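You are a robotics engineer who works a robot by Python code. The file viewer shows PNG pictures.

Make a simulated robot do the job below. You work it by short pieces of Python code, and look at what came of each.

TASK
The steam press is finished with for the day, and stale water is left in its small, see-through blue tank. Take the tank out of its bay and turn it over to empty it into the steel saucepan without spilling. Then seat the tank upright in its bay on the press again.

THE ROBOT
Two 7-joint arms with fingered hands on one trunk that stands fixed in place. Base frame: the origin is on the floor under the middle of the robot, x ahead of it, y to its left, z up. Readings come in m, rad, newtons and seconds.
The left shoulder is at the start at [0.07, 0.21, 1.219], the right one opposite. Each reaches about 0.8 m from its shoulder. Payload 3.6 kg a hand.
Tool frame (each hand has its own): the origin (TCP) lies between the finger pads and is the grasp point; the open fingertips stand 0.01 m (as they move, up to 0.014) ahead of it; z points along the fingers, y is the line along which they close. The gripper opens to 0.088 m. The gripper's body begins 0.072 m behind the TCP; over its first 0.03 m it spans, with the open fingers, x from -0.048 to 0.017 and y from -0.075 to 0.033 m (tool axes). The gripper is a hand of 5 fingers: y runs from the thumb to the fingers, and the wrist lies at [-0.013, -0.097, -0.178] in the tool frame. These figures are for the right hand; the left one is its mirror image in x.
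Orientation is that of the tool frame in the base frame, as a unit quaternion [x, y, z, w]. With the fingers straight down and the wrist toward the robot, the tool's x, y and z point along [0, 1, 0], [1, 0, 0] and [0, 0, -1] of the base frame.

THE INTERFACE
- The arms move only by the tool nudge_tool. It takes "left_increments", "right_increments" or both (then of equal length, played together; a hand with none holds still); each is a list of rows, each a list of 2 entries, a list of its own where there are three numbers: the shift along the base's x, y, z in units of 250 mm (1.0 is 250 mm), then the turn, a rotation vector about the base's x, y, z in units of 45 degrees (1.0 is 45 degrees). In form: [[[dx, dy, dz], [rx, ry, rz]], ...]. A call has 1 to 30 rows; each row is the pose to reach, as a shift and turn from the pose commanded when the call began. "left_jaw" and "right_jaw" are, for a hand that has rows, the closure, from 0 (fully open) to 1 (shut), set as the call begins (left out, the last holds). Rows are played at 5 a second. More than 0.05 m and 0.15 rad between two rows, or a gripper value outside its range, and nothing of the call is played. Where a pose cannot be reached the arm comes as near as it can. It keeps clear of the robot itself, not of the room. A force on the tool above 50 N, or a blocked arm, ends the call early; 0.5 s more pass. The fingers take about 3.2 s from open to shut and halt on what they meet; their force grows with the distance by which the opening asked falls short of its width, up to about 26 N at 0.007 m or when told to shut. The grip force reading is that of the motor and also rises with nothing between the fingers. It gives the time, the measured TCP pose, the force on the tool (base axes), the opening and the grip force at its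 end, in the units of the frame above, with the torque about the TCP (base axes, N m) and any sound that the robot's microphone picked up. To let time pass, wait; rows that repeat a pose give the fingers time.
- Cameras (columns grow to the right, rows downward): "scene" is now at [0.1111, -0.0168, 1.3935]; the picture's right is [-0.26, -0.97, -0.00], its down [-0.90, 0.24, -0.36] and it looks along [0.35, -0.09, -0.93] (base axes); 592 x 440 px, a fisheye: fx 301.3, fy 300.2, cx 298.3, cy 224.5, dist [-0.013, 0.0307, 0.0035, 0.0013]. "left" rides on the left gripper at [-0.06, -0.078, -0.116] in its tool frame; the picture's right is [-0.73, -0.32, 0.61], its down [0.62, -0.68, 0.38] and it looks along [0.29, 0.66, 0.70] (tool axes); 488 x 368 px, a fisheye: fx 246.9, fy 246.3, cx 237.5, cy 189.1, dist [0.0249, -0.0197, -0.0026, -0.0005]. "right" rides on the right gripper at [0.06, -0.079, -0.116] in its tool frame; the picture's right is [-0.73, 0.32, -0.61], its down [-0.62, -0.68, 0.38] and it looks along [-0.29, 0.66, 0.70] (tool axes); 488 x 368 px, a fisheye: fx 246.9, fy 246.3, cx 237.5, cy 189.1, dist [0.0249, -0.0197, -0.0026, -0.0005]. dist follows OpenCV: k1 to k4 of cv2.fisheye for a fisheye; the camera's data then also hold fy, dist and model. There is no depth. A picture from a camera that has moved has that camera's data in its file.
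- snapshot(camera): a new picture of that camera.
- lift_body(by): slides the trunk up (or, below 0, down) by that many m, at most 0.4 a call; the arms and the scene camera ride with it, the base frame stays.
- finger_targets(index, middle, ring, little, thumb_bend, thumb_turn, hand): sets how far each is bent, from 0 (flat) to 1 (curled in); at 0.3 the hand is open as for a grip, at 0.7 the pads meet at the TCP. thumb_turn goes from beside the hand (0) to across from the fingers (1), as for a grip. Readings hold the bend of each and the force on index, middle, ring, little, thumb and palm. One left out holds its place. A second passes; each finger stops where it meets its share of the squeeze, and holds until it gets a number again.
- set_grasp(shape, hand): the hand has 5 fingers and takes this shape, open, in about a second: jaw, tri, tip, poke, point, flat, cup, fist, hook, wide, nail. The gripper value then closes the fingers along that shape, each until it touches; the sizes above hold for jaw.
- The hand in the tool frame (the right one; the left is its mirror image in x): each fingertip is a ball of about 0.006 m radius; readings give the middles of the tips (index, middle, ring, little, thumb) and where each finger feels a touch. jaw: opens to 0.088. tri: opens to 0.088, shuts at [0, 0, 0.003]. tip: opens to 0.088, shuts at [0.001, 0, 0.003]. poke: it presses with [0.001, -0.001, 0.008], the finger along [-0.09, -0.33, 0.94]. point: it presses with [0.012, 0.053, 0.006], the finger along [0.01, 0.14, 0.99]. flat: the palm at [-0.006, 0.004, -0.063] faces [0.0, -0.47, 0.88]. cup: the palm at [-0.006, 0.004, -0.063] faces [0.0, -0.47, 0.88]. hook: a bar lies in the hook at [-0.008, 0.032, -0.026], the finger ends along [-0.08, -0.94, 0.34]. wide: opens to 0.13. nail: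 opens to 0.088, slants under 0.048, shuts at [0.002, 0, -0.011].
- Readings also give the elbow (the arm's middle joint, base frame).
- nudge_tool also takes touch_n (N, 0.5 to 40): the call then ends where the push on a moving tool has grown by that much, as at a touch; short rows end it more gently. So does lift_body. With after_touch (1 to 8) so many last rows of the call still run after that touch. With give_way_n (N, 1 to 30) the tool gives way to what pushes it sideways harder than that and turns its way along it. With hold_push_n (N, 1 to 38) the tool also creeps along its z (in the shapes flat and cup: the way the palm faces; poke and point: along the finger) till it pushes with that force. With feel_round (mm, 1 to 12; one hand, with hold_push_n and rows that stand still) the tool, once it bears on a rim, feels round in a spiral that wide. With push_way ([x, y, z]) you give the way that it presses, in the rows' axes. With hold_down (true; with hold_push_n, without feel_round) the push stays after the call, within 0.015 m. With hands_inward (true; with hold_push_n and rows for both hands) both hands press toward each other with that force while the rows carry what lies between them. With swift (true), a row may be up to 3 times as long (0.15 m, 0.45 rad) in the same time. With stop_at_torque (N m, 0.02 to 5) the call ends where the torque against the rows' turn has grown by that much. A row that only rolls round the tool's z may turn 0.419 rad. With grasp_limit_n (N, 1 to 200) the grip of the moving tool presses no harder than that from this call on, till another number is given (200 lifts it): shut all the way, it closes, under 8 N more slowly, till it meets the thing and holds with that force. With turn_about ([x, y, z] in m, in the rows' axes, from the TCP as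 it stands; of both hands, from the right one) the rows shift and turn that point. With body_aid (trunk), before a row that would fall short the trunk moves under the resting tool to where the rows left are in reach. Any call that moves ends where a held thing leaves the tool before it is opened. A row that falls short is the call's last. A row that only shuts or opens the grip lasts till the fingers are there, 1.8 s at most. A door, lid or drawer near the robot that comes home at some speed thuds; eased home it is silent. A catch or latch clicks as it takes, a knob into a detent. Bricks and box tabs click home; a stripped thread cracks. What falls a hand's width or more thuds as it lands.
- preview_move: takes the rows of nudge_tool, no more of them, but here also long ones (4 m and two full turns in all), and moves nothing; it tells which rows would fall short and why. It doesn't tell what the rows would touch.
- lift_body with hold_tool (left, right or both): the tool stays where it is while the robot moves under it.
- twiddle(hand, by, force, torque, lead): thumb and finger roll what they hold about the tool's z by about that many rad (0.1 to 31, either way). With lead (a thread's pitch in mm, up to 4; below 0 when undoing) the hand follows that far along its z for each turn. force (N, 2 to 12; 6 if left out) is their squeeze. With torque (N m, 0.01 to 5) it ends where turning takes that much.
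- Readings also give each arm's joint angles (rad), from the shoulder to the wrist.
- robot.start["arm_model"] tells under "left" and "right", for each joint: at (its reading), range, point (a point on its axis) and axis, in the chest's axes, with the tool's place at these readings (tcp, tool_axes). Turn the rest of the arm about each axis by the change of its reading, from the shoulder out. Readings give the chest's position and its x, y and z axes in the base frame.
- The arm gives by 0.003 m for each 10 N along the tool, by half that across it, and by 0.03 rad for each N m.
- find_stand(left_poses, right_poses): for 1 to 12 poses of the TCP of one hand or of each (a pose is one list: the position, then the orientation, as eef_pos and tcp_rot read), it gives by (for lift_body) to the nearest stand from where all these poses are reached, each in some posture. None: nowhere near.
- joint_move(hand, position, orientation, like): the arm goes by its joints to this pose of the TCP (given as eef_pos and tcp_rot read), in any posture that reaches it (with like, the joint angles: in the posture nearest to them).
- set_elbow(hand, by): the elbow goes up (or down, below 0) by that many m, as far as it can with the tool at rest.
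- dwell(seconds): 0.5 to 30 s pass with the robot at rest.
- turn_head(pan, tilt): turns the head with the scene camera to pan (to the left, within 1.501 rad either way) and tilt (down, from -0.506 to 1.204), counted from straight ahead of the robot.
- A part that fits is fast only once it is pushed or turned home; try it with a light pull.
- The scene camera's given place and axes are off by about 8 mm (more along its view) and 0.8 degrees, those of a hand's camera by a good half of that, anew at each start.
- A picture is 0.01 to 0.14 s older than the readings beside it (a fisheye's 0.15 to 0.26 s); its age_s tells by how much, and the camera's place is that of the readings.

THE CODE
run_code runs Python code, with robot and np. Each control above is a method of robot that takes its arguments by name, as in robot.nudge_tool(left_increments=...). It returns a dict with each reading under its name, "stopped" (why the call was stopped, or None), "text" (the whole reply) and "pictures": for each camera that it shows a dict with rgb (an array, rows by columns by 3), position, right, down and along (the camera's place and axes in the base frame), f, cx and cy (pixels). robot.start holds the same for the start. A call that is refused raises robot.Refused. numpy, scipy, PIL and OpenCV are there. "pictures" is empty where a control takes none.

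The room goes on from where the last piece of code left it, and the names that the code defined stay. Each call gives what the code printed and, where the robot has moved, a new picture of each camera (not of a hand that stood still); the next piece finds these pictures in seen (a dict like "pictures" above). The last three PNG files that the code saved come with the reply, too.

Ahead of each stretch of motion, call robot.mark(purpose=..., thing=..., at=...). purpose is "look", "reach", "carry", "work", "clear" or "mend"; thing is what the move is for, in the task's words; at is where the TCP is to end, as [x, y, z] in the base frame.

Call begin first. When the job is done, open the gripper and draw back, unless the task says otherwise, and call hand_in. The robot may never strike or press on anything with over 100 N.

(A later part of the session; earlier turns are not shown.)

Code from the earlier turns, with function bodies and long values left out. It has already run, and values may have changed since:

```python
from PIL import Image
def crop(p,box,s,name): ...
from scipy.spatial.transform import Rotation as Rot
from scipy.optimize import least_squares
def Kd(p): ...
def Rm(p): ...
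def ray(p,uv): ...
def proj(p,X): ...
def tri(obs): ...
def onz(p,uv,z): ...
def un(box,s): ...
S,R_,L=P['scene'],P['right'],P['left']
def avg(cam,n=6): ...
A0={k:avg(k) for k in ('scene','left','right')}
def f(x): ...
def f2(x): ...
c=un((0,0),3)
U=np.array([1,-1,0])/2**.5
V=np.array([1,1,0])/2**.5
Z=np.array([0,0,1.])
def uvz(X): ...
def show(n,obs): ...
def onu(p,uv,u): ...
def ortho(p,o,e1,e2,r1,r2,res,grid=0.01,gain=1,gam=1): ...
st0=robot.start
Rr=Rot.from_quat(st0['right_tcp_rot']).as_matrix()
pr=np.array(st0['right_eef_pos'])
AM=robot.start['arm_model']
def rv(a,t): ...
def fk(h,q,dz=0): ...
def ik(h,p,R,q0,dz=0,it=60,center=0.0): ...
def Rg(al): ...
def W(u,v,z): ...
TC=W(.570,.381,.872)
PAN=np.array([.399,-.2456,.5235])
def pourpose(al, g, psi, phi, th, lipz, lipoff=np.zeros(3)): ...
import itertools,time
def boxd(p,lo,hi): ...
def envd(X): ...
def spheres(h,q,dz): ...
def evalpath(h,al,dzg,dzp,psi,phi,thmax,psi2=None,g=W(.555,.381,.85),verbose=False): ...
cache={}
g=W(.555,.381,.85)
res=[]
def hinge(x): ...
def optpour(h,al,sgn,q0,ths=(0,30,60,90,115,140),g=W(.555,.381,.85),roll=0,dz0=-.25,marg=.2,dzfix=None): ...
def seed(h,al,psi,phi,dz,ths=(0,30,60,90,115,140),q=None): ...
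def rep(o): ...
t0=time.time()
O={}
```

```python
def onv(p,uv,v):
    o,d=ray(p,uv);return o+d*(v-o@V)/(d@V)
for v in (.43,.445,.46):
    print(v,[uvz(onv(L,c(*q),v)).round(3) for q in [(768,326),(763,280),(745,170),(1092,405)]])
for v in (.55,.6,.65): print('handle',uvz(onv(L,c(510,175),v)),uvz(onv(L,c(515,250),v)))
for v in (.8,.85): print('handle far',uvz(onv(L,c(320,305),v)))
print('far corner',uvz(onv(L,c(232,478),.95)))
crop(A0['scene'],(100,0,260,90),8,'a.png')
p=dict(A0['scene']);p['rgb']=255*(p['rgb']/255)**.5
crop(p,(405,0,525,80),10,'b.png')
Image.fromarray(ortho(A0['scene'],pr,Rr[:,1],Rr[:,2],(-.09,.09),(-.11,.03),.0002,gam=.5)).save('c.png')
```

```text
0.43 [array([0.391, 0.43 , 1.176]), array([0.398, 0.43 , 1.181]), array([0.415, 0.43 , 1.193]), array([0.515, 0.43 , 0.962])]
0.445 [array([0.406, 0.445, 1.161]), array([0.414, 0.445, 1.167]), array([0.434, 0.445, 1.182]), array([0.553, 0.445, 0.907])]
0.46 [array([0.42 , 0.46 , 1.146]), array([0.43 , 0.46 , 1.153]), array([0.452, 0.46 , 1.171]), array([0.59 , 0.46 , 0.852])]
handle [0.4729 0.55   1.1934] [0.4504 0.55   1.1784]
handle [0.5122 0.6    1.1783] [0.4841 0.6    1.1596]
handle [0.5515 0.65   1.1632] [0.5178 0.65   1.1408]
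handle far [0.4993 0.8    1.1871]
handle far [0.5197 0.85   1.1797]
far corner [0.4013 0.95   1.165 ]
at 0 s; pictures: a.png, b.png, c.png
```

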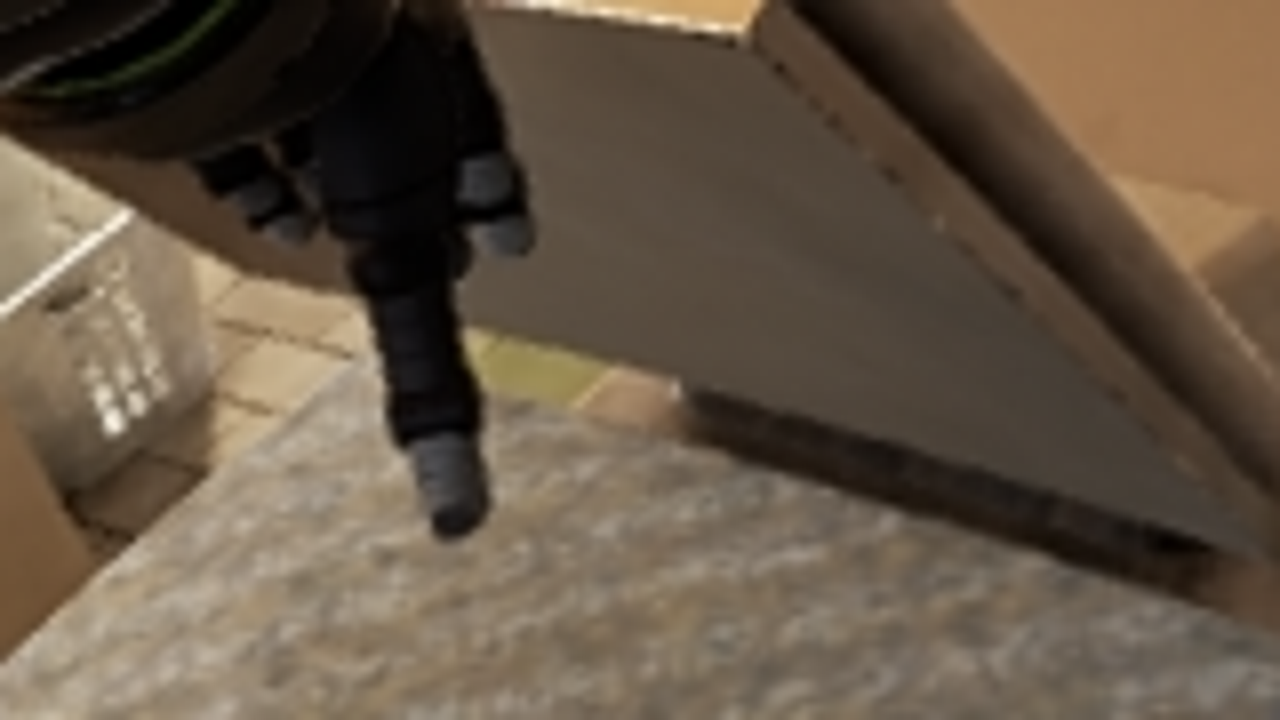

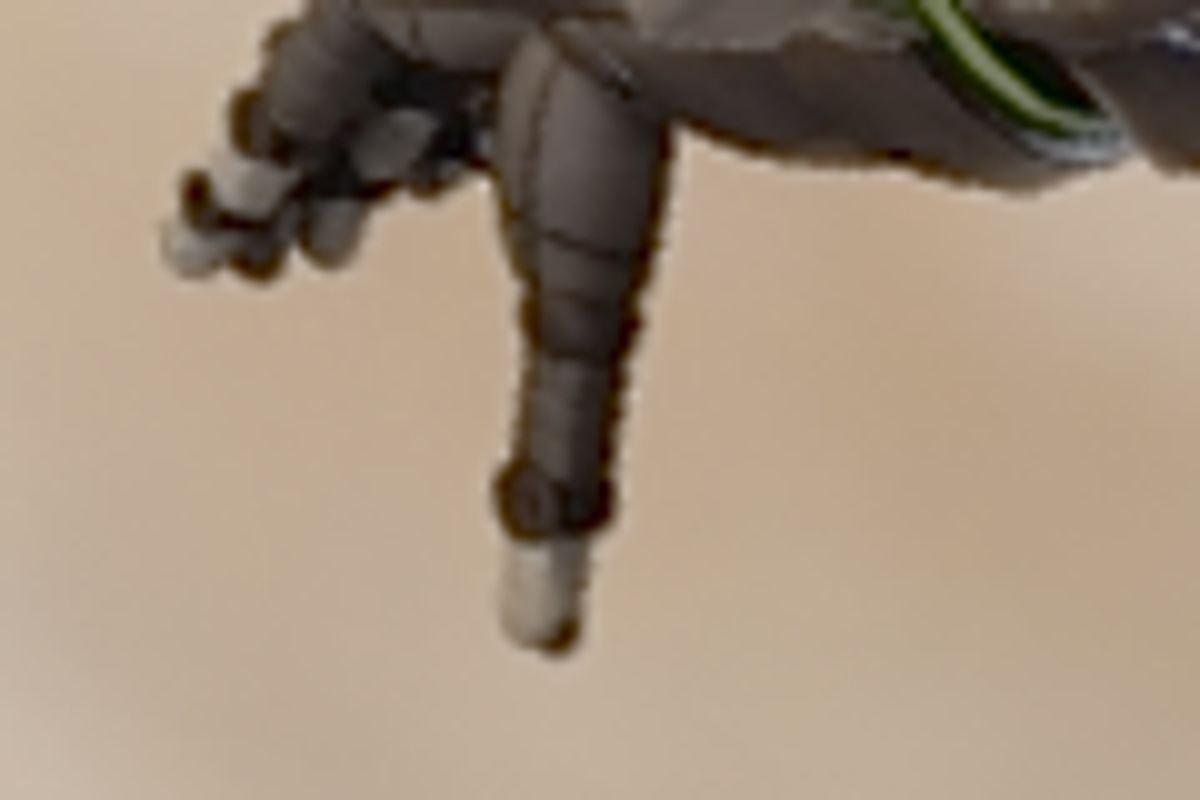

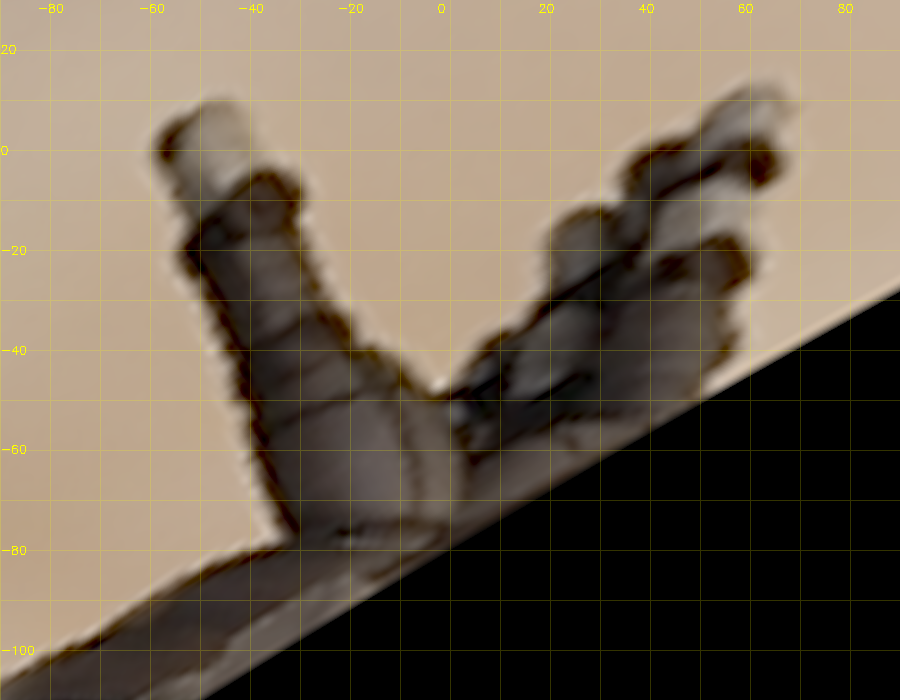

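```python
def optpour2(h,RG,g,su,sv,q0,qg,ths,dz0=-.2,marg=.25,dzfix=None,phr=(.25,1.2)):
    lim=np.array(AM[h]['range'])
    lipT=RG.T@(TC+su*.057*U+sv*.038*V-g)
    cornT=np.array([RG.T@(TC+a_*.059*U+b_*.041*V-c_*.072*Z-g) for a_ in(-1,1) for b_ in (-1,1) for c_ in (0,1)])
    def one(q,dz,th):
        x,R,pts,ax=fk(h,q,dz);Rt=R@RG.T;gd=uvz(Rt.T@(-Z))
        t=np.arccos(np.clip(-gd[2],-1,1));lip=x+R@lipT
        if th==0: r=[10*gd[0],10*gd[1]];ph=0
        else:
            ph=np.arctan2(sv*gd[1],su*gd[0]);r=[10*(t-np.radians(th)),(5 if th>40 else 0)*(hinge(phr[0]-ph)+hinge(ph-phr[1]))]
        X,rr=spheres(h,q,dz);cl=envd(X)-rr;tr=boxd(X[1:],(-.15,-.15,0),(.14,.15,1.3+dz))-rr[1:]
        C=x+cornT@R.T;low=C[:,2].min()
        r+=[60*hinge(np.linalg.norm(lip[:2]-PAN[:2])-(.015 if th>=40 else .06)),(40 if th>=60 else 5)*(low-.55),60*hinge(.545-low),30*hinge((C@V).max()-.28)]
        r=np.r_[r,5*hinge(marg-(q-lim[:,0])),5*hinge(marg-(lim[:,1]-q)),3*hinge(.6-q[3]),30*hinge(.045-cl),30*hinge(.04-tr)]
        return r,dict(t=np.degrees(t),ph=np.degrees(ph),lip=lip,cl=cl.min(),tr=tr.min(),m=np.minimum(q-lim[:,0],lim[:,1]-q).min(),elb=pts[3],wr=pts[5],head=np.degrees(np.arctan2(Rt[1,2],Rt[0,2])),yaw=np.degrees(np.arctan2(Rt[1,0],Rt[0,0])))
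    n=len(ths);wq=np.array([1.5,1.5,1,1.2,.8,.8,.5])
    def f(x):
        Q=x[:-1].reshape(n,7);dz=x[-1] if dzfix is None else dzfix
        return np.concatenate([one(Q[i],dz,ths[i])[0] for i in range(n)]+[.35*(np.diff(Q,axis=0)*wq).ravel(),.12*(Q[0]-qg)*wq,[.3*x[-1]]])
    x0=np.r_[np.asarray(q0).ravel(),dz0]
    m=len(one(x0[:7],dz0,0)[0]);sp=np.zeros((len(f(x0)),len(x0)),bool)
    for i in range(n): sp[i*m:(i+1)*m,i*7:i*7+7]=1
    for k in range((n-1)*7): sp[n*m+k,k]=sp[n*m+k,k+7]=1
    for k in range(7): sp[n*m+(n-1)*7+k,k]=1
    sp[:,-1]=1
    r=least_squares(f,x0,jac_sparsity=sp,max_nfev=100)
    Q=r.x[:-1].reshape(n,7);dz=r.x[-1] if dzfix is None else dzfix
    return r.cost,Q,dz,[one(Q[i],dz,ths[i])[1] for i in range(n)]
def graspq(h,g,RG,dz):
    q=np.array(st0[h+'_joint angles']);p0=np.array(st0[h+'_eef_pos']);R0=Rot.from_quat(st0[h+'_tcp_rot']).as_matrix()
    w=Rot.from_matrix(RG@R0.T).as_rotvec()
    for s in np.linspace(0,1,8): q,e,pts=ik(h,p0+s*(g-p0),Rot.from_rotvec(s*w).as_matrix()@R0,q,dz*s,center=.1)
    return q,e,pts
ths=(0,25,50,75,100,130)
for al in (55,65,75,90):
    g=W(.578,.342,.85)
    for dz in (-.15,-.25):
        qg,e,pts=graspq('left',g,Rg(al),dz);print('left',al,dz,qg.round(2),round(e,4),uvz(pts[3]))
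    o=optpour2('left',Rg(al),g,1,-1,O['left',35,-1][1],qg,ths);rep(o);O['lb',al]=o
for al in (60,75):
    qg,e,pts=ik('right',g,Rg(al),[1.2,.5,-1.5,1.5,.5,-.8,.5],-.2,it=80,center=.1);print('right',al,qg.round(2),e)
    o=optpour2('right',Rg(al),g,1,-1,O['right',35,-1][1],qg,ths);rep(o)
```

```text
left 55 -0.15 [ 1.57 -0.32 -1.93  0.84  0.92 -1.17  2.43] 0.0 [0.1892 0.313  1.0562]
left 55 -0.25 [ 1.84 -0.32 -1.98  0.88  1.21 -1.19  2.36] 0.0 [0.1833 0.3095 1.0304]
cost 0.053 dz -0.211
   [ 0.92 -0.15 -1.87  1.45  0.06 -1.12  2.33] t0 ph0 head-177 yaw-43 cl0.045 tr0.082 m0.25 [ 0.375 -0.301  0.62 ] [0.3  0.14 0.82] [ 0.27 -0.14  0.74]
   [ 0.91 -0.12 -1.92  1.43 -0.26 -1.14  2.12] t25 ph65 head-163 yaw-54 cl0.047 tr0.083 m0.27 [ 0.394 -0.286  0.616] [0.3  0.15 0.81] [ 0.27 -0.13  0.71]
   [ 0.89 -0.08 -1.99  1.41 -0.56 -1.16  1.9 ] t50 ph55 head-163 yaw-67 cl0.054 tr0.082 m0.25 [ 0.404 -0.26   0.596] [0.3  0.16 0.8 ] [ 0.27 -0.1   0.68]
   [ 0.86 -0.1  -2.08  1.32 -0.81 -1.16  1.65] t75 ph45 head-168 yaw-78 cl0.061 tr0.074 m0.25 [ 0.401 -0.252  0.572] [0.29 0.15 0.8 ] [ 0.26 -0.09  0.65]
   [ 0.83 -0.12 -2.18  1.23 -1.06 -1.15  1.39] t100 ph34 head-176 yaw-84 cl0.052 tr0.066 m0.26 [ 0.396 -0.243  0.553] [0.28 0.15 0.79] [ 0.26 -0.08  0.61]
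   [ 0.81 -0.14 -2.29  1.12 -1.35 -1.16  1.06] t130 ph14 head167 yaw-82 cl0.045 tr0.066 m0.25 [ 0.395 -0.231  0.552] [0.28 0.15 0.78] [ 0.26 -0.06  0.58]
left 65 -0.15 [ 1.52 -0.4  -1.83  0.53  0.99 -1.24  2.1 ] 0.0426 [0.1971 0.2885 1.0452]
left 65 -0.25 [ 1.76 -0.4  -1.88  0.55  1.25 -1.31  2.02] 0.0368 [0.1949 0.287  1.0097]
cost 0.135 dz -0.217
   [ 0.82 -0.15 -1.63  1.36  0.12 -1.16  1.9 ] t0 ph0 head155 yaw-45 cl0.045 tr0.091 m0.25 [ 0.412 -0.289  0.617] [0.29 0.13 0.79] [ 0.31 -0.15  0.75]
   [ 0.77 -0.11 -1.71  1.36 -0.35 -1.15  1.89] t25 ph77 head-172 yaw-53 cl0.060 tr0.080 m0.26 [ 0.425 -0.276  0.616] [0.28 0.15 0.78] [ 0.29 -0.14  0.71]
   [ 0.71 -0.07 -1.83  1.34 -0.76 -1.16  1.76] t50 ph63 head-171 yaw-69 cl0.080 tr0.067 m0.25 [ 0.407 -0.258  0.596] [0.27 0.16 0.76] [ 0.26 -0.11  0.66]
   [ 0.69 -0.09 -1.91  1.24 -1.07 -1.12  1.54] t75 ph48 head-173 yaw-83 cl0.052 tr0.058 m0.29 [ 0.396 -0.255  0.572] [0.26 0.16 0.76] [ 0.25 -0.1   0.62]
   [ 0.66 -0.11 -2.01  1.12 -1.35 -1.12  1.31] t100 ph34 head180 yaw-88 cl0.045 tr0.049 m0.29 [ 0.385 -0.247  0.553] [0.25 0.15 0.75] [ 0.24 -0.09  0.59]
   [ 0.66 -0.13 -2.11  0.99 -1.65 -1.16  1.02] t130 ph14 head167 yaw-82 cl0.035 tr0.045 m0.25 [ 0.387 -0.234  0.556] [0.24 0.15 0.75] [ 0.25 -0.07  0.55]
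left 75 -0.15 [ 1.43 -0.4  -1.93  0.03  1.22 -1.24  1.64] 0.2126 [0.1944 0.2871 1.0184]
left 75 -0.25 [ 1.65 -0.4  -1.97  0.03  1.41 -1.39  1.56] 0.2083 [0.197  0.2903 0.9765]
cost 0.485 dz -0.233
   [ 0.83 -0.12 -1.6   1.49  0.27 -1.17  1.44] t0 ph0 head124 yaw-67 cl0.045 tr0.096 m0.25 [ 0.353 -0.284  0.617] [0.3  0.14 0.78] [ 0.3  -0.15  0.76]
   [ 0.74 -0.05 -1.65  1.47 -0.37 -1.11  1.84] t25 ph107 head153 yaw-57 cl0.066 tr0.078 m0.31 [ 0.413 -0.268  0.629] [0.28 0.17 0.76] [ 0.29 -0.12  0.71]
   [ 0.71 -0.01 -1.77  1.39 -0.87 -0.98  1.7 ] t50 ph69 head169 yaw-85 cl0.074 tr0.072 m0.39 [ 0.397 -0.257  0.597] [0.27 0.18 0.75] [ 0.28 -0.1   0.65]
   [ 0.69 -0.   -1.85  1.31 -1.22 -0.96  1.45] t75 ph45 head172 yaw-98 cl0.045 tr0.068 m0.40 [ 0.392 -0.244  0.572] [0.26 0.18 0.74] [ 0.27 -0.08  0.62]
   [ 0.69 -0.01 -1.92  1.23 -1.49 -0.93  1.13] t100 ph22 head167 yaw-99 cl0.042 tr0.064 m0.39 [ 0.389 -0.234  0.553] [0.26 0.18 0.74] [ 0.27 -0.07  0.59]
   [ 0.62 -0.09 -1.99  0.93 -1.96 -1.17  1.12] t129 ph12 head159 yaw-89 cl0.026 tr0.040 m0.24 [ 0.387 -0.228  0.559] [0.24 0.16 0.73] [ 0.27 -0.06  0.53]
left 90 -0.15 [ 1.5  -0.4  -2.05  0.03  1.36 -1.4   1.59] 0.1638 [0.1929 0.3027 1.0535]
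left 90 -0.25 [ 1.81 -0.35 -2.2   0.36  1.67 -1.41  1.67] 0.2058 [0.1954 0.293  0.9898]
cost 2.115 dz -0.252
   [ 0.87 -0.16 -1.55  1.47  0.35 -1.21  0.95] t1 ph0 head123 yaw-87 cl0.036 tr0.102 m0.21 [ 0.346 -0.274  0.616] [0.3  0.13 0.77] [ 0.31 -0.16  0.77]
   [ 0.8  -0.07 -1.62  1.5  -0.23 -1.17  1.54] t25 ph110 head139 yaw-68 cl0.052 tr0.091 m0.25 [ 0.414 -0.26   0.628] [0.29 0.16 0.75] [ 0.3  -0.13  0.72]
   [ 0.78 -0.02 -1.77  1.34 -0.9  -0.88  1.6 ] t50 ph69 head153 yaw-101 cl0.052 tr0.085 m0.38 [ 0.409 -0.257  0.594] [0.28 0.17 0.74] [ 0.31 -0.1   0.64]
   [ 0.77  0.03 -1.89  1.34 -1.35 -0.9   1.36] t75 ph37 head158 yaw-114 cl0.035 tr0.087 m0.43 [ 0.388 -0.233  0.573] [0.28 0.19 0.74] [ 0.29 -0.07  0.6 ]
   [ 0.75 -0.02 -1.98  1.21 -1.65 -0.95  1.06] t99 ph13 head157 yaw-107 cl0.031 tr0.077 m0.39 [ 0.389 -0.228  0.559] [0.27 0.18 0.73] [ 0.29 -0.06  0.57]
   [ 0.59 -0.09 -1.87  0.85 -2.25 -1.23  1.12] t127 ph7 head153 yaw-92 cl0.016 tr0.036 m0.19 [ 0.386 -0.22   0.567] [0.24 0.15 0.71] [ 0.3  -0.06  0.51]
right 60 [ 1.59  0.72 -1.61  1.62  0.98 -0.96  0.14] 1.8662138082520603e-08
cost 0.143 dz -0.474
   [ 1.33  1.5  -1.27  2.03 -0.89  1.16  1.34] t0 ph0 head95 yaw71 cl0.110 tr0.271 m0.25 [ 0.46 -0.25  0.62] [ 0.12 -0.51  0.74] [ 0.39 -0.39  0.76]
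   [ 1.28  1.52 -1.29  2.   -0.59  1.16  1.52] t25 ph58 head-40 yaw61 cl0.103 tr0.260 m0.25 [ 0.436 -0.239  0.616] [ 0.12 -0.52  0.74] [ 0.39 -0.41  0.74]
   [ 1.21  1.55 -1.36  1.97 -0.35  1.16  1.69] t50 ph48 head-41 yaw51 cl0.089 tr0.258 m0.25 [ 0.412 -0.238  0.598] [ 0.11 -0.52  0.74] [ 0.38 -0.42  0.7 ]
   [ 1.14  1.52 -1.45  1.88 -0.11  1.16  1.86] t75 ph39 head-45 yaw43 cl0.065 tr0.269 m0.25 [ 0.407 -0.244  0.572] [ 0.11 -0.52  0.73] [ 0.38 -0.44  0.64]
   [ 1.09  1.5  -1.55  1.79  0.13  1.16  2.05] t100 ph29 head-53 yaw40 cl0.050 tr0.289 m0.25 [ 0.405 -0.251  0.553] [ 0.12 -0.51  0.72] [ 0.38 -0.46  0.59]
   [ 1.05  1.47 -1.64  1.72  0.44  1.19  2.33] t129 ph13 head-66 yaw46 cl0.041 tr0.299 m0.22 [ 0.407 -0.259  0.556] [ 0.12 -0.51  0.71] [ 0.36 -0.47  0.55]
right 75 [ 1.59  0.71 -1.58  1.45  1.36 -0.93 -0.05] 1.0450474122745046e-08
cost 1.073 dz -0.489
   [ 1.48  1.46 -1.33  2.1  -1.06  1.17  2.  ] t0 ph0 head-107 yaw49 cl0.117 tr0.250 m0.25 [ 0.458 -0.258  0.617] [ 0.13 -0.51  0.73] [ 0.38 -0.36  0.77]
   [ 1.43  1.48 -1.37  2.03 -0.68  1.16  2.01] t25 ph49 head-49 yaw45 cl0.115 tr0.247 m0.26 [ 0.433 -0.241  0.616] [ 0.13 -0.51  0.73] [ 0.39 -0.39  0.75]
   [ 1.38  1.5  -1.47  1.96 -0.37  1.16  2.07] t50 ph40 head-48 yaw39 cl0.093 tr0.254 m0.25 [ 0.412 -0.238  0.598] [ 0.12 -0.51  0.72] [ 0.4  -0.41  0.7 ]
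   [ 1.33  1.49 -1.62  1.87 -0.08  1.16  2.17] t75 ph29 head-52 yaw34 cl0.063 tr0.273 m0.25 [ 0.404 -0.244  0.572] [ 0.12 -0.51  0.71] [ 0.39 -0.43  0.63]
   [ 1.3   1.49 -1.77  1.79  0.21  1.16  2.32] t100 ph16 head-61 yaw35 cl0.045 tr0.297 m0.25 [ 0.403 -0.26   0.553] [ 0.12 -0.51  0.71] [ 0.38 -0.46  0.58]
   [ 1.3   1.44 -1.92  1.73  0.58  1.28  2.44] t127 ph8 head-68 yaw47 cl0.031 tr0.296 m0.13 [ 0.407 -0.264  0.567] [ 0.14 -0.51  0.7 ] [ 0.37 -0.46  0.53]
at 0 s; pictures: none, as the robot has not moved
```

```python
def RGf(al,de): return Rg(al)@rv([1,0,0],-np.radians(de))
def quat(R): return Rot.from_matrix(R).as_quat()
for al,de in [(45,0),(45,7),(50,0),(50,7),(55,0),(55,7)]:
    du=(.052+.016*np.cos(np.radians(al)))/np.sin(np.radians(al))
    g=W(.514+du,.342,.856);RG=RGf(al,de)
    for dz in (-.1,-.2):
        qg,e,pts=graspq('left',g,RG,dz);print('left',al,de,round(.514+du,3),dz,qg.round(2),round(e,4),uvz(pts[3]))
    print(robot.find_stand(left_poses=[list(g)+list(quat(RG))])['text'])
    if de:
        o=optpour2('left',RG,g,1,-1,O['lb',55][1],qg,(0,25,50,75,100,135),phr=(.2,.8));rep(o);O['lc',al]=o
```

```text
left 45 0 0.604 -0.1 [ 1.32 -0.37 -1.75  0.64  0.49 -1.03  2.52] 0.0 [0.1883 0.2899 1.0428]
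left 45 0 0.604 -0.2 [ 1.61 -0.31 -1.85  0.84  0.81 -1.13  2.52] 0.0 [0.1886 0.3147 1.0202]
by: None
left 45 7 0.604 -0.1 [ 1.26 -0.4  -1.7   0.5   0.34 -1.1   2.53] 0.0582 [0.1882 0.2787 1.0308]
left 45 7 0.604 -0.2 [ 1.58 -0.4  -1.86  0.74  0.73 -1.22  2.55] 0.0 [0.1971 0.2905 1.0113]
by: None
cost 0.115 dz -0.227
   [ 0.9  -0.15 -1.85  1.42 -0.15 -1.01  2.46] t0 ph0 head-71 yaw-49 cl0.045 tr0.088 m0.25 [ 0.386 -0.3    0.626] [0.3  0.14 0.8 ] [ 0.28 -0.14  0.72]
   [ 0.91 -0.14 -1.89  1.43 -0.29 -1.12  2.15] t25 ph45 head-145 yaw-55 cl0.046 tr0.084 m0.26 [ 0.399 -0.281  0.616] [0.3  0.14 0.8 ] [ 0.27 -0.14  0.71]
   [ 0.89 -0.12 -1.97  1.4  -0.55 -1.16  1.92] t50 ph45 head-151 yaw-62 cl0.052 tr0.078 m0.26 [ 0.408 -0.258  0.598] [0.3  0.15 0.79] [ 0.27 -0.12  0.67]
   [ 0.86 -0.11 -2.06  1.32 -0.78 -1.15  1.68] t75 ph39 head-156 yaw-68 cl0.061 tr0.073 m0.26 [ 0.408 -0.24   0.572] [0.29 0.15 0.78] [ 0.26 -0.1   0.64]
   [ 0.83 -0.12 -2.17  1.26 -1.   -1.13  1.42] t100 ph31 head-166 yaw-74 cl0.045 tr0.061 m0.28 [ 0.393 -0.233  0.553] [0.29 0.15 0.77] [ 0.25 -0.08  0.6 ]
   [ 0.86 -0.14 -2.29  1.19 -1.25 -1.06  1.01] t135 ph11 head171 yaw-73 cl0.035 tr0.069 m0.26 [ 0.387 -0.234  0.556] [0.29 0.14 0.78] [ 0.26 -0.07  0.58]
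left 50 0 0.595 -0.1 [ 1.37 -0.38 -1.81  0.65  0.63 -1.07  2.45] 0.0 [0.1908 0.2902 1.0541]
left 50 0 0.595 -0.2 [ 1.66 -0.33 -1.9   0.82  0.95 -1.15  2.44] 0.0 [0.19  0.31  1.032]
by: None
left 50 7 0.595 -0.1 [ 1.3  -0.4  -1.73  0.52  0.46 -1.15  2.45] 0.0552 [0.1901 0.2807 1.0393]
left 50 7 0.595 -0.2 [ 1.62 -0.4  -1.89  0.73  0.85 -1.24  2.46] 0.0045 [0.1974 0.2896 1.0207]
by: None
cost 0.107 dz -0.225
   [ 0.91 -0.15 -1.86  1.45 -0.08 -1.08  2.38] t0 ph0 head-165 yaw-49 cl0.045 tr0.083 m0.25 [ 0.382 -0.299  0.621] [0.3  0.14 0.8 ] [ 0.27 -0.14  0.72]
   [ 0.92 -0.14 -1.91  1.44 -0.31 -1.13  2.12] t25 ph52 head-154 yaw-57 cl0.045 tr0.082 m0.26 [ 0.397 -0.284  0.616] [0.31 0.14 0.8 ] [ 0.27 -0.13  0.71]
   [ 0.9  -0.11 -1.99  1.41 -0.56 -1.16  1.88] t50 ph46 head-156 yaw-66 cl0.051 tr0.078 m0.25 [ 0.405 -0.259  0.596] [0.3  0.15 0.79] [ 0.27 -0.11  0.67]
   [ 0.87 -0.12 -2.09  1.32 -0.8  -1.15  1.64] t75 ph39 head-161 yaw-73 cl0.059 tr0.071 m0.26 [ 0.404 -0.248  0.572] [0.29 0.15 0.79] [ 0.26 -0.1   0.64]
   [ 0.84 -0.13 -2.19  1.24 -1.04 -1.13  1.39] t100 ph30 head-170 yaw-78 cl0.046 tr0.063 m0.27 [ 0.394 -0.24   0.553] [0.29 0.15 0.78] [ 0.25 -0.09  0.6 ]
   [ 0.84 -0.15 -2.31  1.15 -1.32 -1.12  0.99] t135 ph11 head170 yaw-74 cl0.035 tr0.065 m0.25 [ 0.387 -0.234  0.556] [0.28 0.14 0.78] [ 0.25 -0.07  0.57]
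left 55 0 0.589 -0.1 [ 1.39 -0.4  -1.83  0.61  0.75 -1.1   2.35] 0.0033 [0.1938 0.2852 1.0614]
left 55 0 0.589 -0.2 [ 1.69 -0.36 -1.93  0.77  1.06 -1.18  2.34] 0.0 [0.1926 0.3016 1.0387]
by: None
left 55 7 0.589 -0.1 [ 1.33 -0.4  -1.75  0.5   0.55 -1.19  2.36] 0.0665 [0.1913 0.282  1.0455]
left 55 7 0.589 -0.2 [ 1.63 -0.4  -1.88  0.69  0.91 -1.28  2.36] 0.0188 [0.1974 0.2894 1.0236]
by: None
cost 0.116 dz -0.228
   [ 0.91 -0.15 -1.83  1.47 -0.02 -1.12  2.25] t0 ph0 head173 yaw-50 cl0.045 tr0.082 m0.25 [ 0.378 -0.3    0.62 ] [0.3  0.14 0.8 ] [ 0.27 -0.15  0.73]
   [ 0.91 -0.13 -1.89  1.46 -0.3  -1.15  2.02] t25 ph55 head-160 yaw-60 cl0.045 tr0.082 m0.27 [ 0.395 -0.286  0.616] [0.31 0.14 0.8 ] [ 0.27 -0.13  0.71]
   [ 0.9  -0.09 -1.97  1.44 -0.56 -1.16  1.78] t50 ph46 head-160 yaw-69 cl0.050 tr0.079 m0.25 [ 0.405 -0.259  0.595] [0.3  0.16 0.79] [ 0.27 -0.11  0.68]
   [ 0.87 -0.11 -2.08  1.34 -0.82 -1.16  1.57] t75 ph39 head-165 yaw-77 cl0.059 tr0.070 m0.25 [ 0.402 -0.252  0.572] [0.3  0.15 0.78] [ 0.26 -0.1   0.64]
   [ 0.84 -0.13 -2.19  1.24 -1.09 -1.15  1.35] t100 ph30 head-173 yaw-81 cl0.046 tr0.061 m0.26 [ 0.392 -0.244  0.553] [0.29 0.15 0.77] [ 0.25 -0.09  0.6 ]
   [ 0.82 -0.15 -2.31  1.12 -1.4  -1.16  0.98] t135 ph11 head169 yaw-75 cl0.035 tr0.064 m0.25 [ 0.387 -0.234  0.556] [0.28 0.14 0.77] [ 0.25 -0.06  0.56]
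at 0 s; pictures: scene
```

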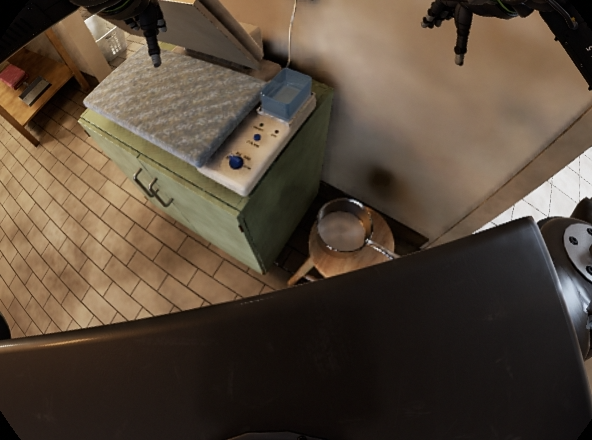

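```python
def rows(p0,R0,poses):
    return [[[float(x) for x in (p-p0)/.25],[float(x) for x in Rot.from_matrix(R@R0.T).as_rotvec()/(np.pi/4)]] for p,R in poses]
def lin(p0,R0,p1,R1,n):
    w=Rot.from_matrix(R1@R0.T).as_rotvec()
    return [(p0+s*(p1-p0),Rot.from_rotvec(s*w).as_matrix()@R0) for s in np.arange(1,n+1)/n]
pl=np.array(st0['left_eef_pos']);Rl=Rot.from_quat(st0['left_tcp_rot']).as_matrix()
r=robot.preview_move(left_increments=rows(pl,Rl,lin(pl,Rl,W(.595,.342,.856+.2),RGf(50,0),10)));print(r.keys(),r['text'])
r=robot.preview_move(left_increments=rows(pl,Rl,lin(pl,Rl,W(.595,.342,.856+.1),RGf(50,0),10)));print(r['text'])
for al in (30,40,50,60):
    print(al,[(u,robot.find_stand(left_poses=[list(W(u,.342,.856))+list(quat(RGf(al,0)))])['text']) for u in (.54,.56,.58)])
for al in (50,60,70,80,90):
    print('R',al,robot.find_stand(right_poses=[list(W(.56,.342,.85))+list(quat(RGf(al,0)))])['text'])
```

```text
dict_keys(['stopped', 'text', 'every row is in reach', 'left fingertips at the last pose, as now bent (base frame)', 'pictures']) every row is in reach
left fingertips at the last pose, as now bent (base frame): [[0.699, -0.147, 1.058], [0.693, -0.139, 1.048], [0.684, -0.13, 1.041], [0.668, -0.117, 1.045], [0.626, -0.214, 1.055]]
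every row is in reach
left fingertips at the last pose, as now bent (base frame): [[0.699, -0.147, 0.958], [0.693, -0.139, 0.948], [0.684, -0.13, 0.941], [0.668, -0.117, 0.945], [0.626, -0.214, 0.955]]
30 [(0.54, 'by: -0.3'), (0.56, 'by: -0.3'), (0.58, 'by: -0.3')]
40 [(0.54, 'by: -0.2'), (0.56, 'by: -0.2'), (0.58, 'by: -0.2')]
50 [(0.54, 'by: -0.2'), (0.56, 'by: -0.2'), (0.58, 'by: -0.2')]
60 [(0.54, 'by: -0.2'), (0.56, 'by: -0.2'), (0.58, 'by: None')]
R 50 by: 0.0
R 60 by: -0.1
R 70 by: -0.1
R 80 by: -0.2
R 90 by: -0.2
at 0 s; pictures: scene
```

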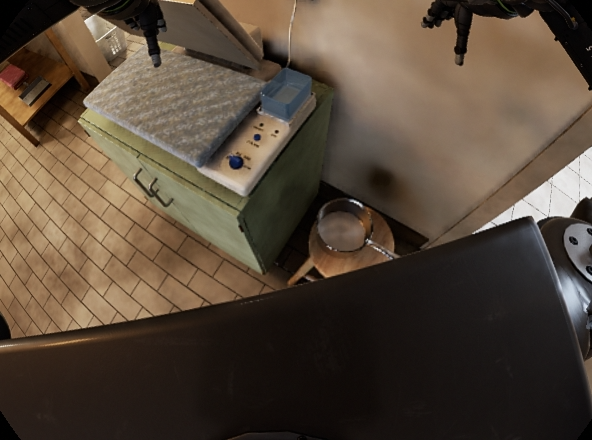

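```python
from scipy.interpolate import PchipInterpolator as PC
DZ=.2
for al,de,u in [(50,5,.595),(50,10,.595),(50,5,.61),(55,5,.59),(55,10,.59),(55,5,.605),(50,15,.595)]:
    r=robot.preview_move(left_increments=rows(pl,Rl,lin(pl,Rl,W(u,.342,.856+DZ),RGf(al,de),10)));print(al,de,u,r['text'].split('left fingertips')[0])
fpsi=PC([0,25,50,75,100,135,150],[-48,-56,-66,-78,-95,-128,-143]);fph=PC([0,50,75,100,135,150],[48,44,38,30,13,6])
def Rtank(th):
    ph=-np.radians(fph(th));d=np.cos(ph)*U+np.sin(ph)*V
    return rv(Z,np.radians(fpsi(th)))@rv(np.cross(Z,d),np.radians(th))
LIP=TC+.056*U-.038*V
CORN=np.array([TC+a_*.059*U+b_*.041*V-c_*.072*Z for a_ in(-1,1) for b_ in (-1,1) for c_ in (0,1)])
flip=PC([0,25,50,75,100,150],[[.385,-.295,.645],[.40,-.272,.625],[.41,-.25,.60],[.41,-.245,.575],[.402,-.243,.562],[.395,-.24,.575]])
def ppose(th,g,RG):
    Rt=Rtank(th);return flip(th)+Rt@(g-LIP),Rt@RG
al,de=52,5;g=W(.593,.342,.856);RG=RGf(al,de)
path=lin(pl-DZ*Z,Rl,g,RG,4)+[(g+.03*Z,RG)]+lin(g+.03*Z,RG,W(.53,.2,.88),rv(Z,-.25)@RG,2)
path+=lin(*path[-1],*ppose(0,g,RG),4)+[ppose(t,g,RG) for t in range(10,151,10)]
r=robot.preview_move(left_increments=rows(pl,Rl,[(p+DZ*Z,R) for p,R in path]));print(len(path),r['text'])
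q=np.array(st0['left_joint angles'])
for p,R in path:
    q,e,pts=ik('left',p,R,q,-DZ,it=30,center=.05);X,rr=spheres('left',q,-DZ);print(uvz(p).round(3),q.round(2),round(e,3),(envd(X)-rr).round(2),pts[3].round(2))
```

```text
50 5 0.595 every row is in reach

50 10 0.595 every row is in reach

50 5 0.61 left hand would fall short: row 10 (row 10: joint 2 at its end (1 is at the shoulder); short by 0.006 m and 0.017 rad; no clear posture reaches the last pose from here; it does with the tool turned by [-0.349, -0.384, -0.035] rad about the base axes; with body_aid the robot looks for a place from which the rows are in reach)

55 5 0.59 every row is in reach

55 10 0.59 left hand would fall short: row 10 (row 10: joint 2, 6 at its end (1 is at the shoulder); short by 0.006 m and 0.017 rad; no clear posture reaches the last pose from here; it does with the tool turned by [-0.227, -0.035, -0.14] rad about the base axes; with body_aid the robot looks for a place from which the rows are in reach)

55 5 0.605 left hand would fall short: row 10 (row 10: joint 2 at its end (1 is at the shoulder); short by 0.012 m and 0.035 rad; no clear posture reaches the last pose from here; it does with the tool turned by [-0.349, -0.384, -0.035] rad about the base axes; with body_aid the robot looks for a place from which the rows are in reach)

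50 15 0.595 left hand would fall short: row 10 (row 10: joint 2, 6 at its end (1 is at the shoulder); short by 0.008 m and 0.052 rad; no clear posture reaches the last pose from here; it does with the tool turned by [-0.209, -0.052, -0.157] rad about the base axes; with body_aid the robot looks for a place from which the rows are in reach)

26 left hand would fall short: row 26 (row 26: the arm would meet the robot's body; short by 0.005 m and 0.14 rad; the last pose is in reach with the trunk moved by -0.05 m; with body_aid the robot looks for a place from which the rows are in reach)
left fingertips at the last pose, as now bent (base frame): [[0.358, -0.276, 0.803], [0.354, -0.275, 0.816], [0.347, -0.272, 0.828], [0.33, -0.262, 0.834], [0.396, -0.185, 0.805]]
[0.395 0.421 0.916] [ 1.91  0.41 -1.78  1.73  1.14 -1.3   1.67] 0.0 [0.32 0.29 0.23 0.16 0.11 0.06 0.03 0.02 0.09] [0.35 0.31 1.11]
[0.461 0.395 0.896] [ 1.89  0.18 -1.87  1.55  1.06 -1.25  2.03] 0.0 [0.3  0.23 0.17 0.12 0.08 0.07 0.05 0.04 0.11] [0.37 0.24 1.1 ]
[0.527 0.368 0.876] [ 1.82 -0.08 -1.92  1.26  1.01 -1.24  2.31] 0.0 [0.27 0.18 0.13 0.1  0.09 0.11 0.08 0.07 0.14] [0.37 0.16 1.08]
[0.593 0.342 0.856] [ 1.65 -0.4  -1.92  0.74  0.94 -1.22  2.42] 0.0 [0.24 0.17 0.14 0.13 0.14 0.15 0.11 0.1  0.16] [0.34 0.07 1.03]
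[0.593 0.342 0.886] [ 1.71 -0.39 -1.88  0.75  0.97 -1.25  2.39] 0.0 [0.25 0.17 0.14 0.13 0.14 0.15 0.12 0.11 0.16] [0.34 0.07 1.04]
[0.562 0.271 0.883] [ 1.81 -0.31 -1.9   1.16  0.98 -1.31  2.58] 0.0 [0.26 0.17 0.15 0.16 0.18 0.2  0.16 0.15 0.22] [0.35 0.09 1.07]
[0.53 0.2  0.88] [ 1.9  -0.33 -1.91  1.39  1.   -1.33  2.71] 0.0 [0.27 0.18 0.18 0.19 0.22 0.24 0.2  0.19 0.26] [0.34 0.08 1.1 ]
[0.512 0.172 0.817] [ 1.77 -0.32 -1.98  1.51  0.81 -1.28  2.78] 0.0 [0.26 0.17 0.17 0.18 0.18 0.2  0.17 0.16 0.24] [0.35 0.09 1.06]
[0.494 0.144 0.754] [ 1.58 -0.29 -2.02  1.56  0.57 -1.25  2.77] 0.0 [0.23 0.15 0.13 0.13 0.14 0.18 0.16 0.15 0.23] [0.36 0.1  1.01]
[0.476 0.116 0.692] [ 1.36 -0.26 -2.05  1.54  0.33 -1.19  2.69] 0.0 [0.22 0.1  0.07 0.08 0.12 0.17 0.16 0.17 0.24] [0.35 0.11 0.94]
[0.458 0.087 0.629] [ 1.14 -0.23 -2.07  1.45  0.11 -1.06  2.6 ] 0.0 [0.21 0.06 0.04 0.06 0.12 0.17 0.15 0.15 0.19] [0.33 0.12 0.88]
[0.458 0.102 0.626] [ 1.11 -0.21 -2.06  1.45  0.03 -1.12  2.43] 0.0 [0.21 0.06 0.03 0.06 0.12 0.17 0.15 0.15 0.18] [0.33 0.12 0.87]
[0.457 0.116 0.622] [ 1.08 -0.2  -2.07  1.44 -0.06 -1.16  2.29] 0.0 [0.21 0.06 0.03 0.06 0.11 0.17 0.14 0.14 0.17] [0.33 0.12 0.86]
[0.456 0.128 0.618] [ 1.04 -0.18 -2.07  1.43 -0.17 -1.19  2.16] 0.0 [0.21 0.06 0.03 0.06 0.11 0.17 0.14 0.13 0.15] [0.32 0.13 0.85]
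[0.455 0.14  0.612] [ 1.   -0.16 -2.08  1.41 -0.31 -1.19  2.03] 0.0 [0.21 0.06 0.04 0.06 0.11 0.15 0.12 0.12 0.14] [0.32 0.14 0.84]
[0.454 0.147 0.607] [ 0.95 -0.14 -2.08  1.37 -0.45 -1.18  1.91] 0.0 [0.21 0.07 0.04 0.06 0.11 0.14 0.11 0.11 0.11] [0.31 0.14 0.83]
[0.454 0.148 0.602] [ 0.89 -0.13 -2.07  1.32 -0.6  -1.16  1.78] 0.0 [0.21 0.07 0.05 0.07 0.11 0.13 0.1  0.09 0.09] [0.3  0.14 0.82]
[0.454 0.147 0.597] [ 0.83 -0.13 -2.05  1.26 -0.74 -1.14  1.66] 0.0 [0.21 0.08 0.06 0.08 0.11 0.12 0.09 0.08 0.07] [0.29 0.14 0.8 ]
[0.454 0.144 0.594] [ 0.79 -0.13 -2.04  1.21 -0.88 -1.1   1.54] 0.0 [0.21 0.09 0.07 0.08 0.11 0.11 0.08 0.07 0.06] [0.28 0.14 0.79]
[0.451 0.138 0.592] [ 0.74 -0.13 -2.04  1.16 -1.03 -1.07  1.44] 0.0 [0.22 0.1  0.08 0.09 0.12 0.1  0.07 0.06 0.05] [0.27 0.14 0.79]
[0.448 0.131 0.592] [ 0.71 -0.13 -2.03  1.12 -1.17 -1.04  1.34] 0.0 [0.22 0.1  0.09 0.09 0.12 0.1  0.07 0.05 0.05] [0.26 0.15 0.78]
[0.446 0.125 0.595] [ 0.68 -0.12 -2.03  1.09 -1.3  -1.01  1.24] 0.0 [0.22 0.11 0.09 0.1  0.12 0.1  0.06 0.05 0.04] [0.25 0.15 0.77]
[0.442 0.118 0.597] [ 0.65 -0.12 -2.02  1.05 -1.43 -1.    1.14] 0.0 [0.22 0.11 0.1  0.1  0.12 0.09 0.06 0.04 0.04] [0.25 0.15 0.77]
[0.438 0.112 0.599] [ 0.62 -0.13 -2.02  0.98 -1.58 -1.    1.06] 0.0 [0.22 0.12 0.1  0.1  0.12 0.09 0.06 0.04 0.04] [0.24 0.14 0.76]
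[0.434 0.107 0.602] [ 0.59 -0.16 -2.02  0.88 -1.74 -1.04  1.03] 0.0 [0.23 0.13 0.11 0.11 0.12 0.09 0.05 0.03 0.04] [0.23 0.14 0.76]
[0.429 0.103 0.605] [ 0.55 -0.2  -2.01  0.73 -1.92 -1.11  1.04] 0.0 [0.23 0.13 0.11 0.11 0.12 0.08 0.04 0.02 0.03] [0.22 0.12 0.76]
at 0 s; pictures: scene
```

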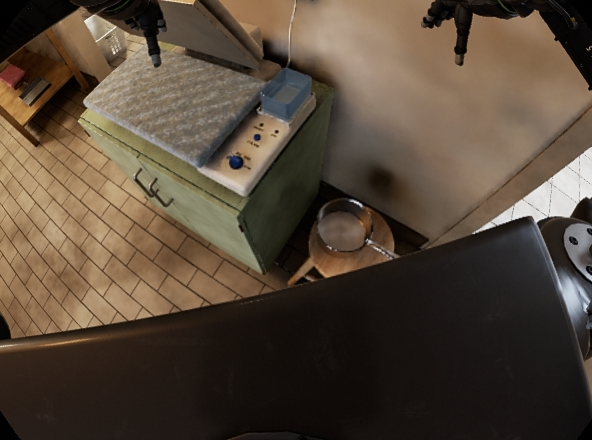

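```python
robot.mark(purpose='reach',thing='blue tank',at=[float(x) for x in W(.592,.342,.856)])
r=robot.lift_body(by=-.21);print(r['text']);last=r
A1={k:avg(k,4) for k in ('scene','left','right')}
```

```text
t: 3.3
left_eef_pos: [0.5487, 0.0829, 0.9275]
left_tcp_rot: [0.707, 0.707, 0.0, -0.002]
left_contact_force: [-1.0, 0.5, -0.2]
left_moment: [0.0, 0.01, 0.0]
left_width: 0.0876
left_grasp_force: 0.0
left_shape: jaw
left_bend: [0.3, 0.3, 0.3, 0.3, 0.3, 0.97]
left_finger forces: [0.1, 0.1, 0.0, 0.0, 0.0, 0.0]
left_fingertips: [[-0.0053, 0.0488, 0.0017], [0.0087, 0.0505, 0.0024], [0.0228, 0.0501, 0.0003], [0.0358, 0.0479, -0.016], [-0.0003, -0.0506, 0.001]]
left_joint angles: [1.859, 0.611, -1.618, 1.847, 1.216, -1.414, 1.271]
left_elbow: [0.3272, 0.3642, 1.0845]
right_eef_pos: [0.4511, -0.3474, 0.9322]
right_tcp_rot: [0.707, 0.707, 0.0, -0.001]
right_contact_force: [0.0, 0.5, 0.2]
right_moment: [0.03, 0.01, 0.01]
right_width: 0.0878
right_grasp_force: 0.0
right_shape: jaw
right_bend: [0.3, 0.3, 0.3, 0.3, 0.3, 0.97]
right_finger forces: [0.0, 0.0, 0.1, 0.1, 0.0, 0.0]
right_fingertips: [[0.0039, 0.0484, 0.0018], [-0.0091, 0.0496, 0.0028], [-0.0223, 0.0499, -0.0001], [-0.0355, 0.0485, -0.0162], [0.0003, -0.0493, 0.0005]]
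right_joint angles: [1.138, 1.47, -0.752, 2.159, -1.789, 1.407, -2.475]
right_elbow: [0.1253, -0.5133, 1.0082]
trunk travel left (down, up): [-0.544, 0.396]
chest position: [0.0033, 0.0, 1.0093]
chest axes: [[1.0, 0.0, -0.0024], [0.0, 1.0, 0.0009], [0.0024, -0.0009, 1.0]]
head pan, tilt: [-0.262, 1.201]
at 3 s; pictures: scene, right, left
```

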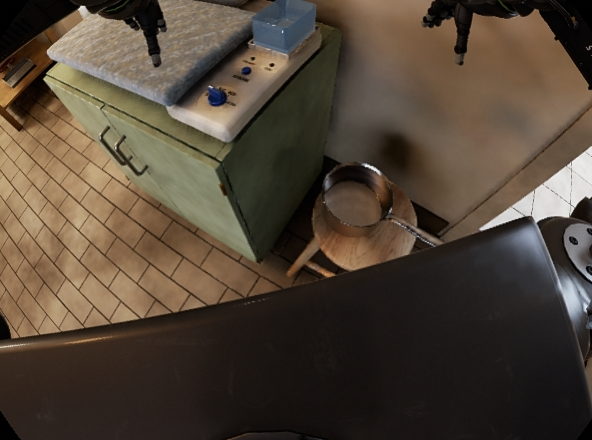

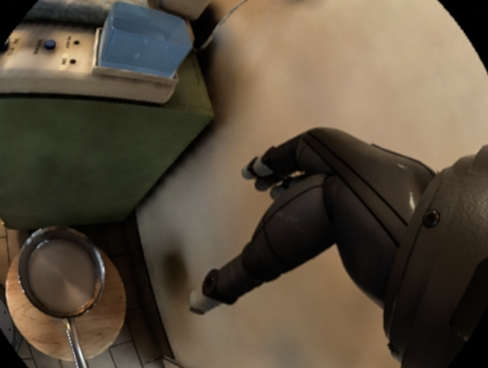

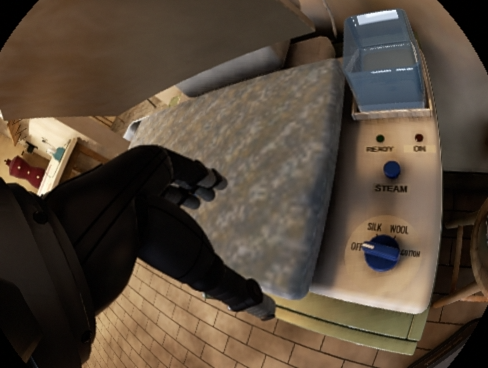

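```python
crop(A1['scene'],(195,0,345,150),7,'a.png')
crop(A1['right'],(30,0,220,130),7,'b.png')
crop(A1['left'],(320,0,450,190),7,'c.png')
```

```text
at 3 s; pictures: a.png, b.png, c.png
```

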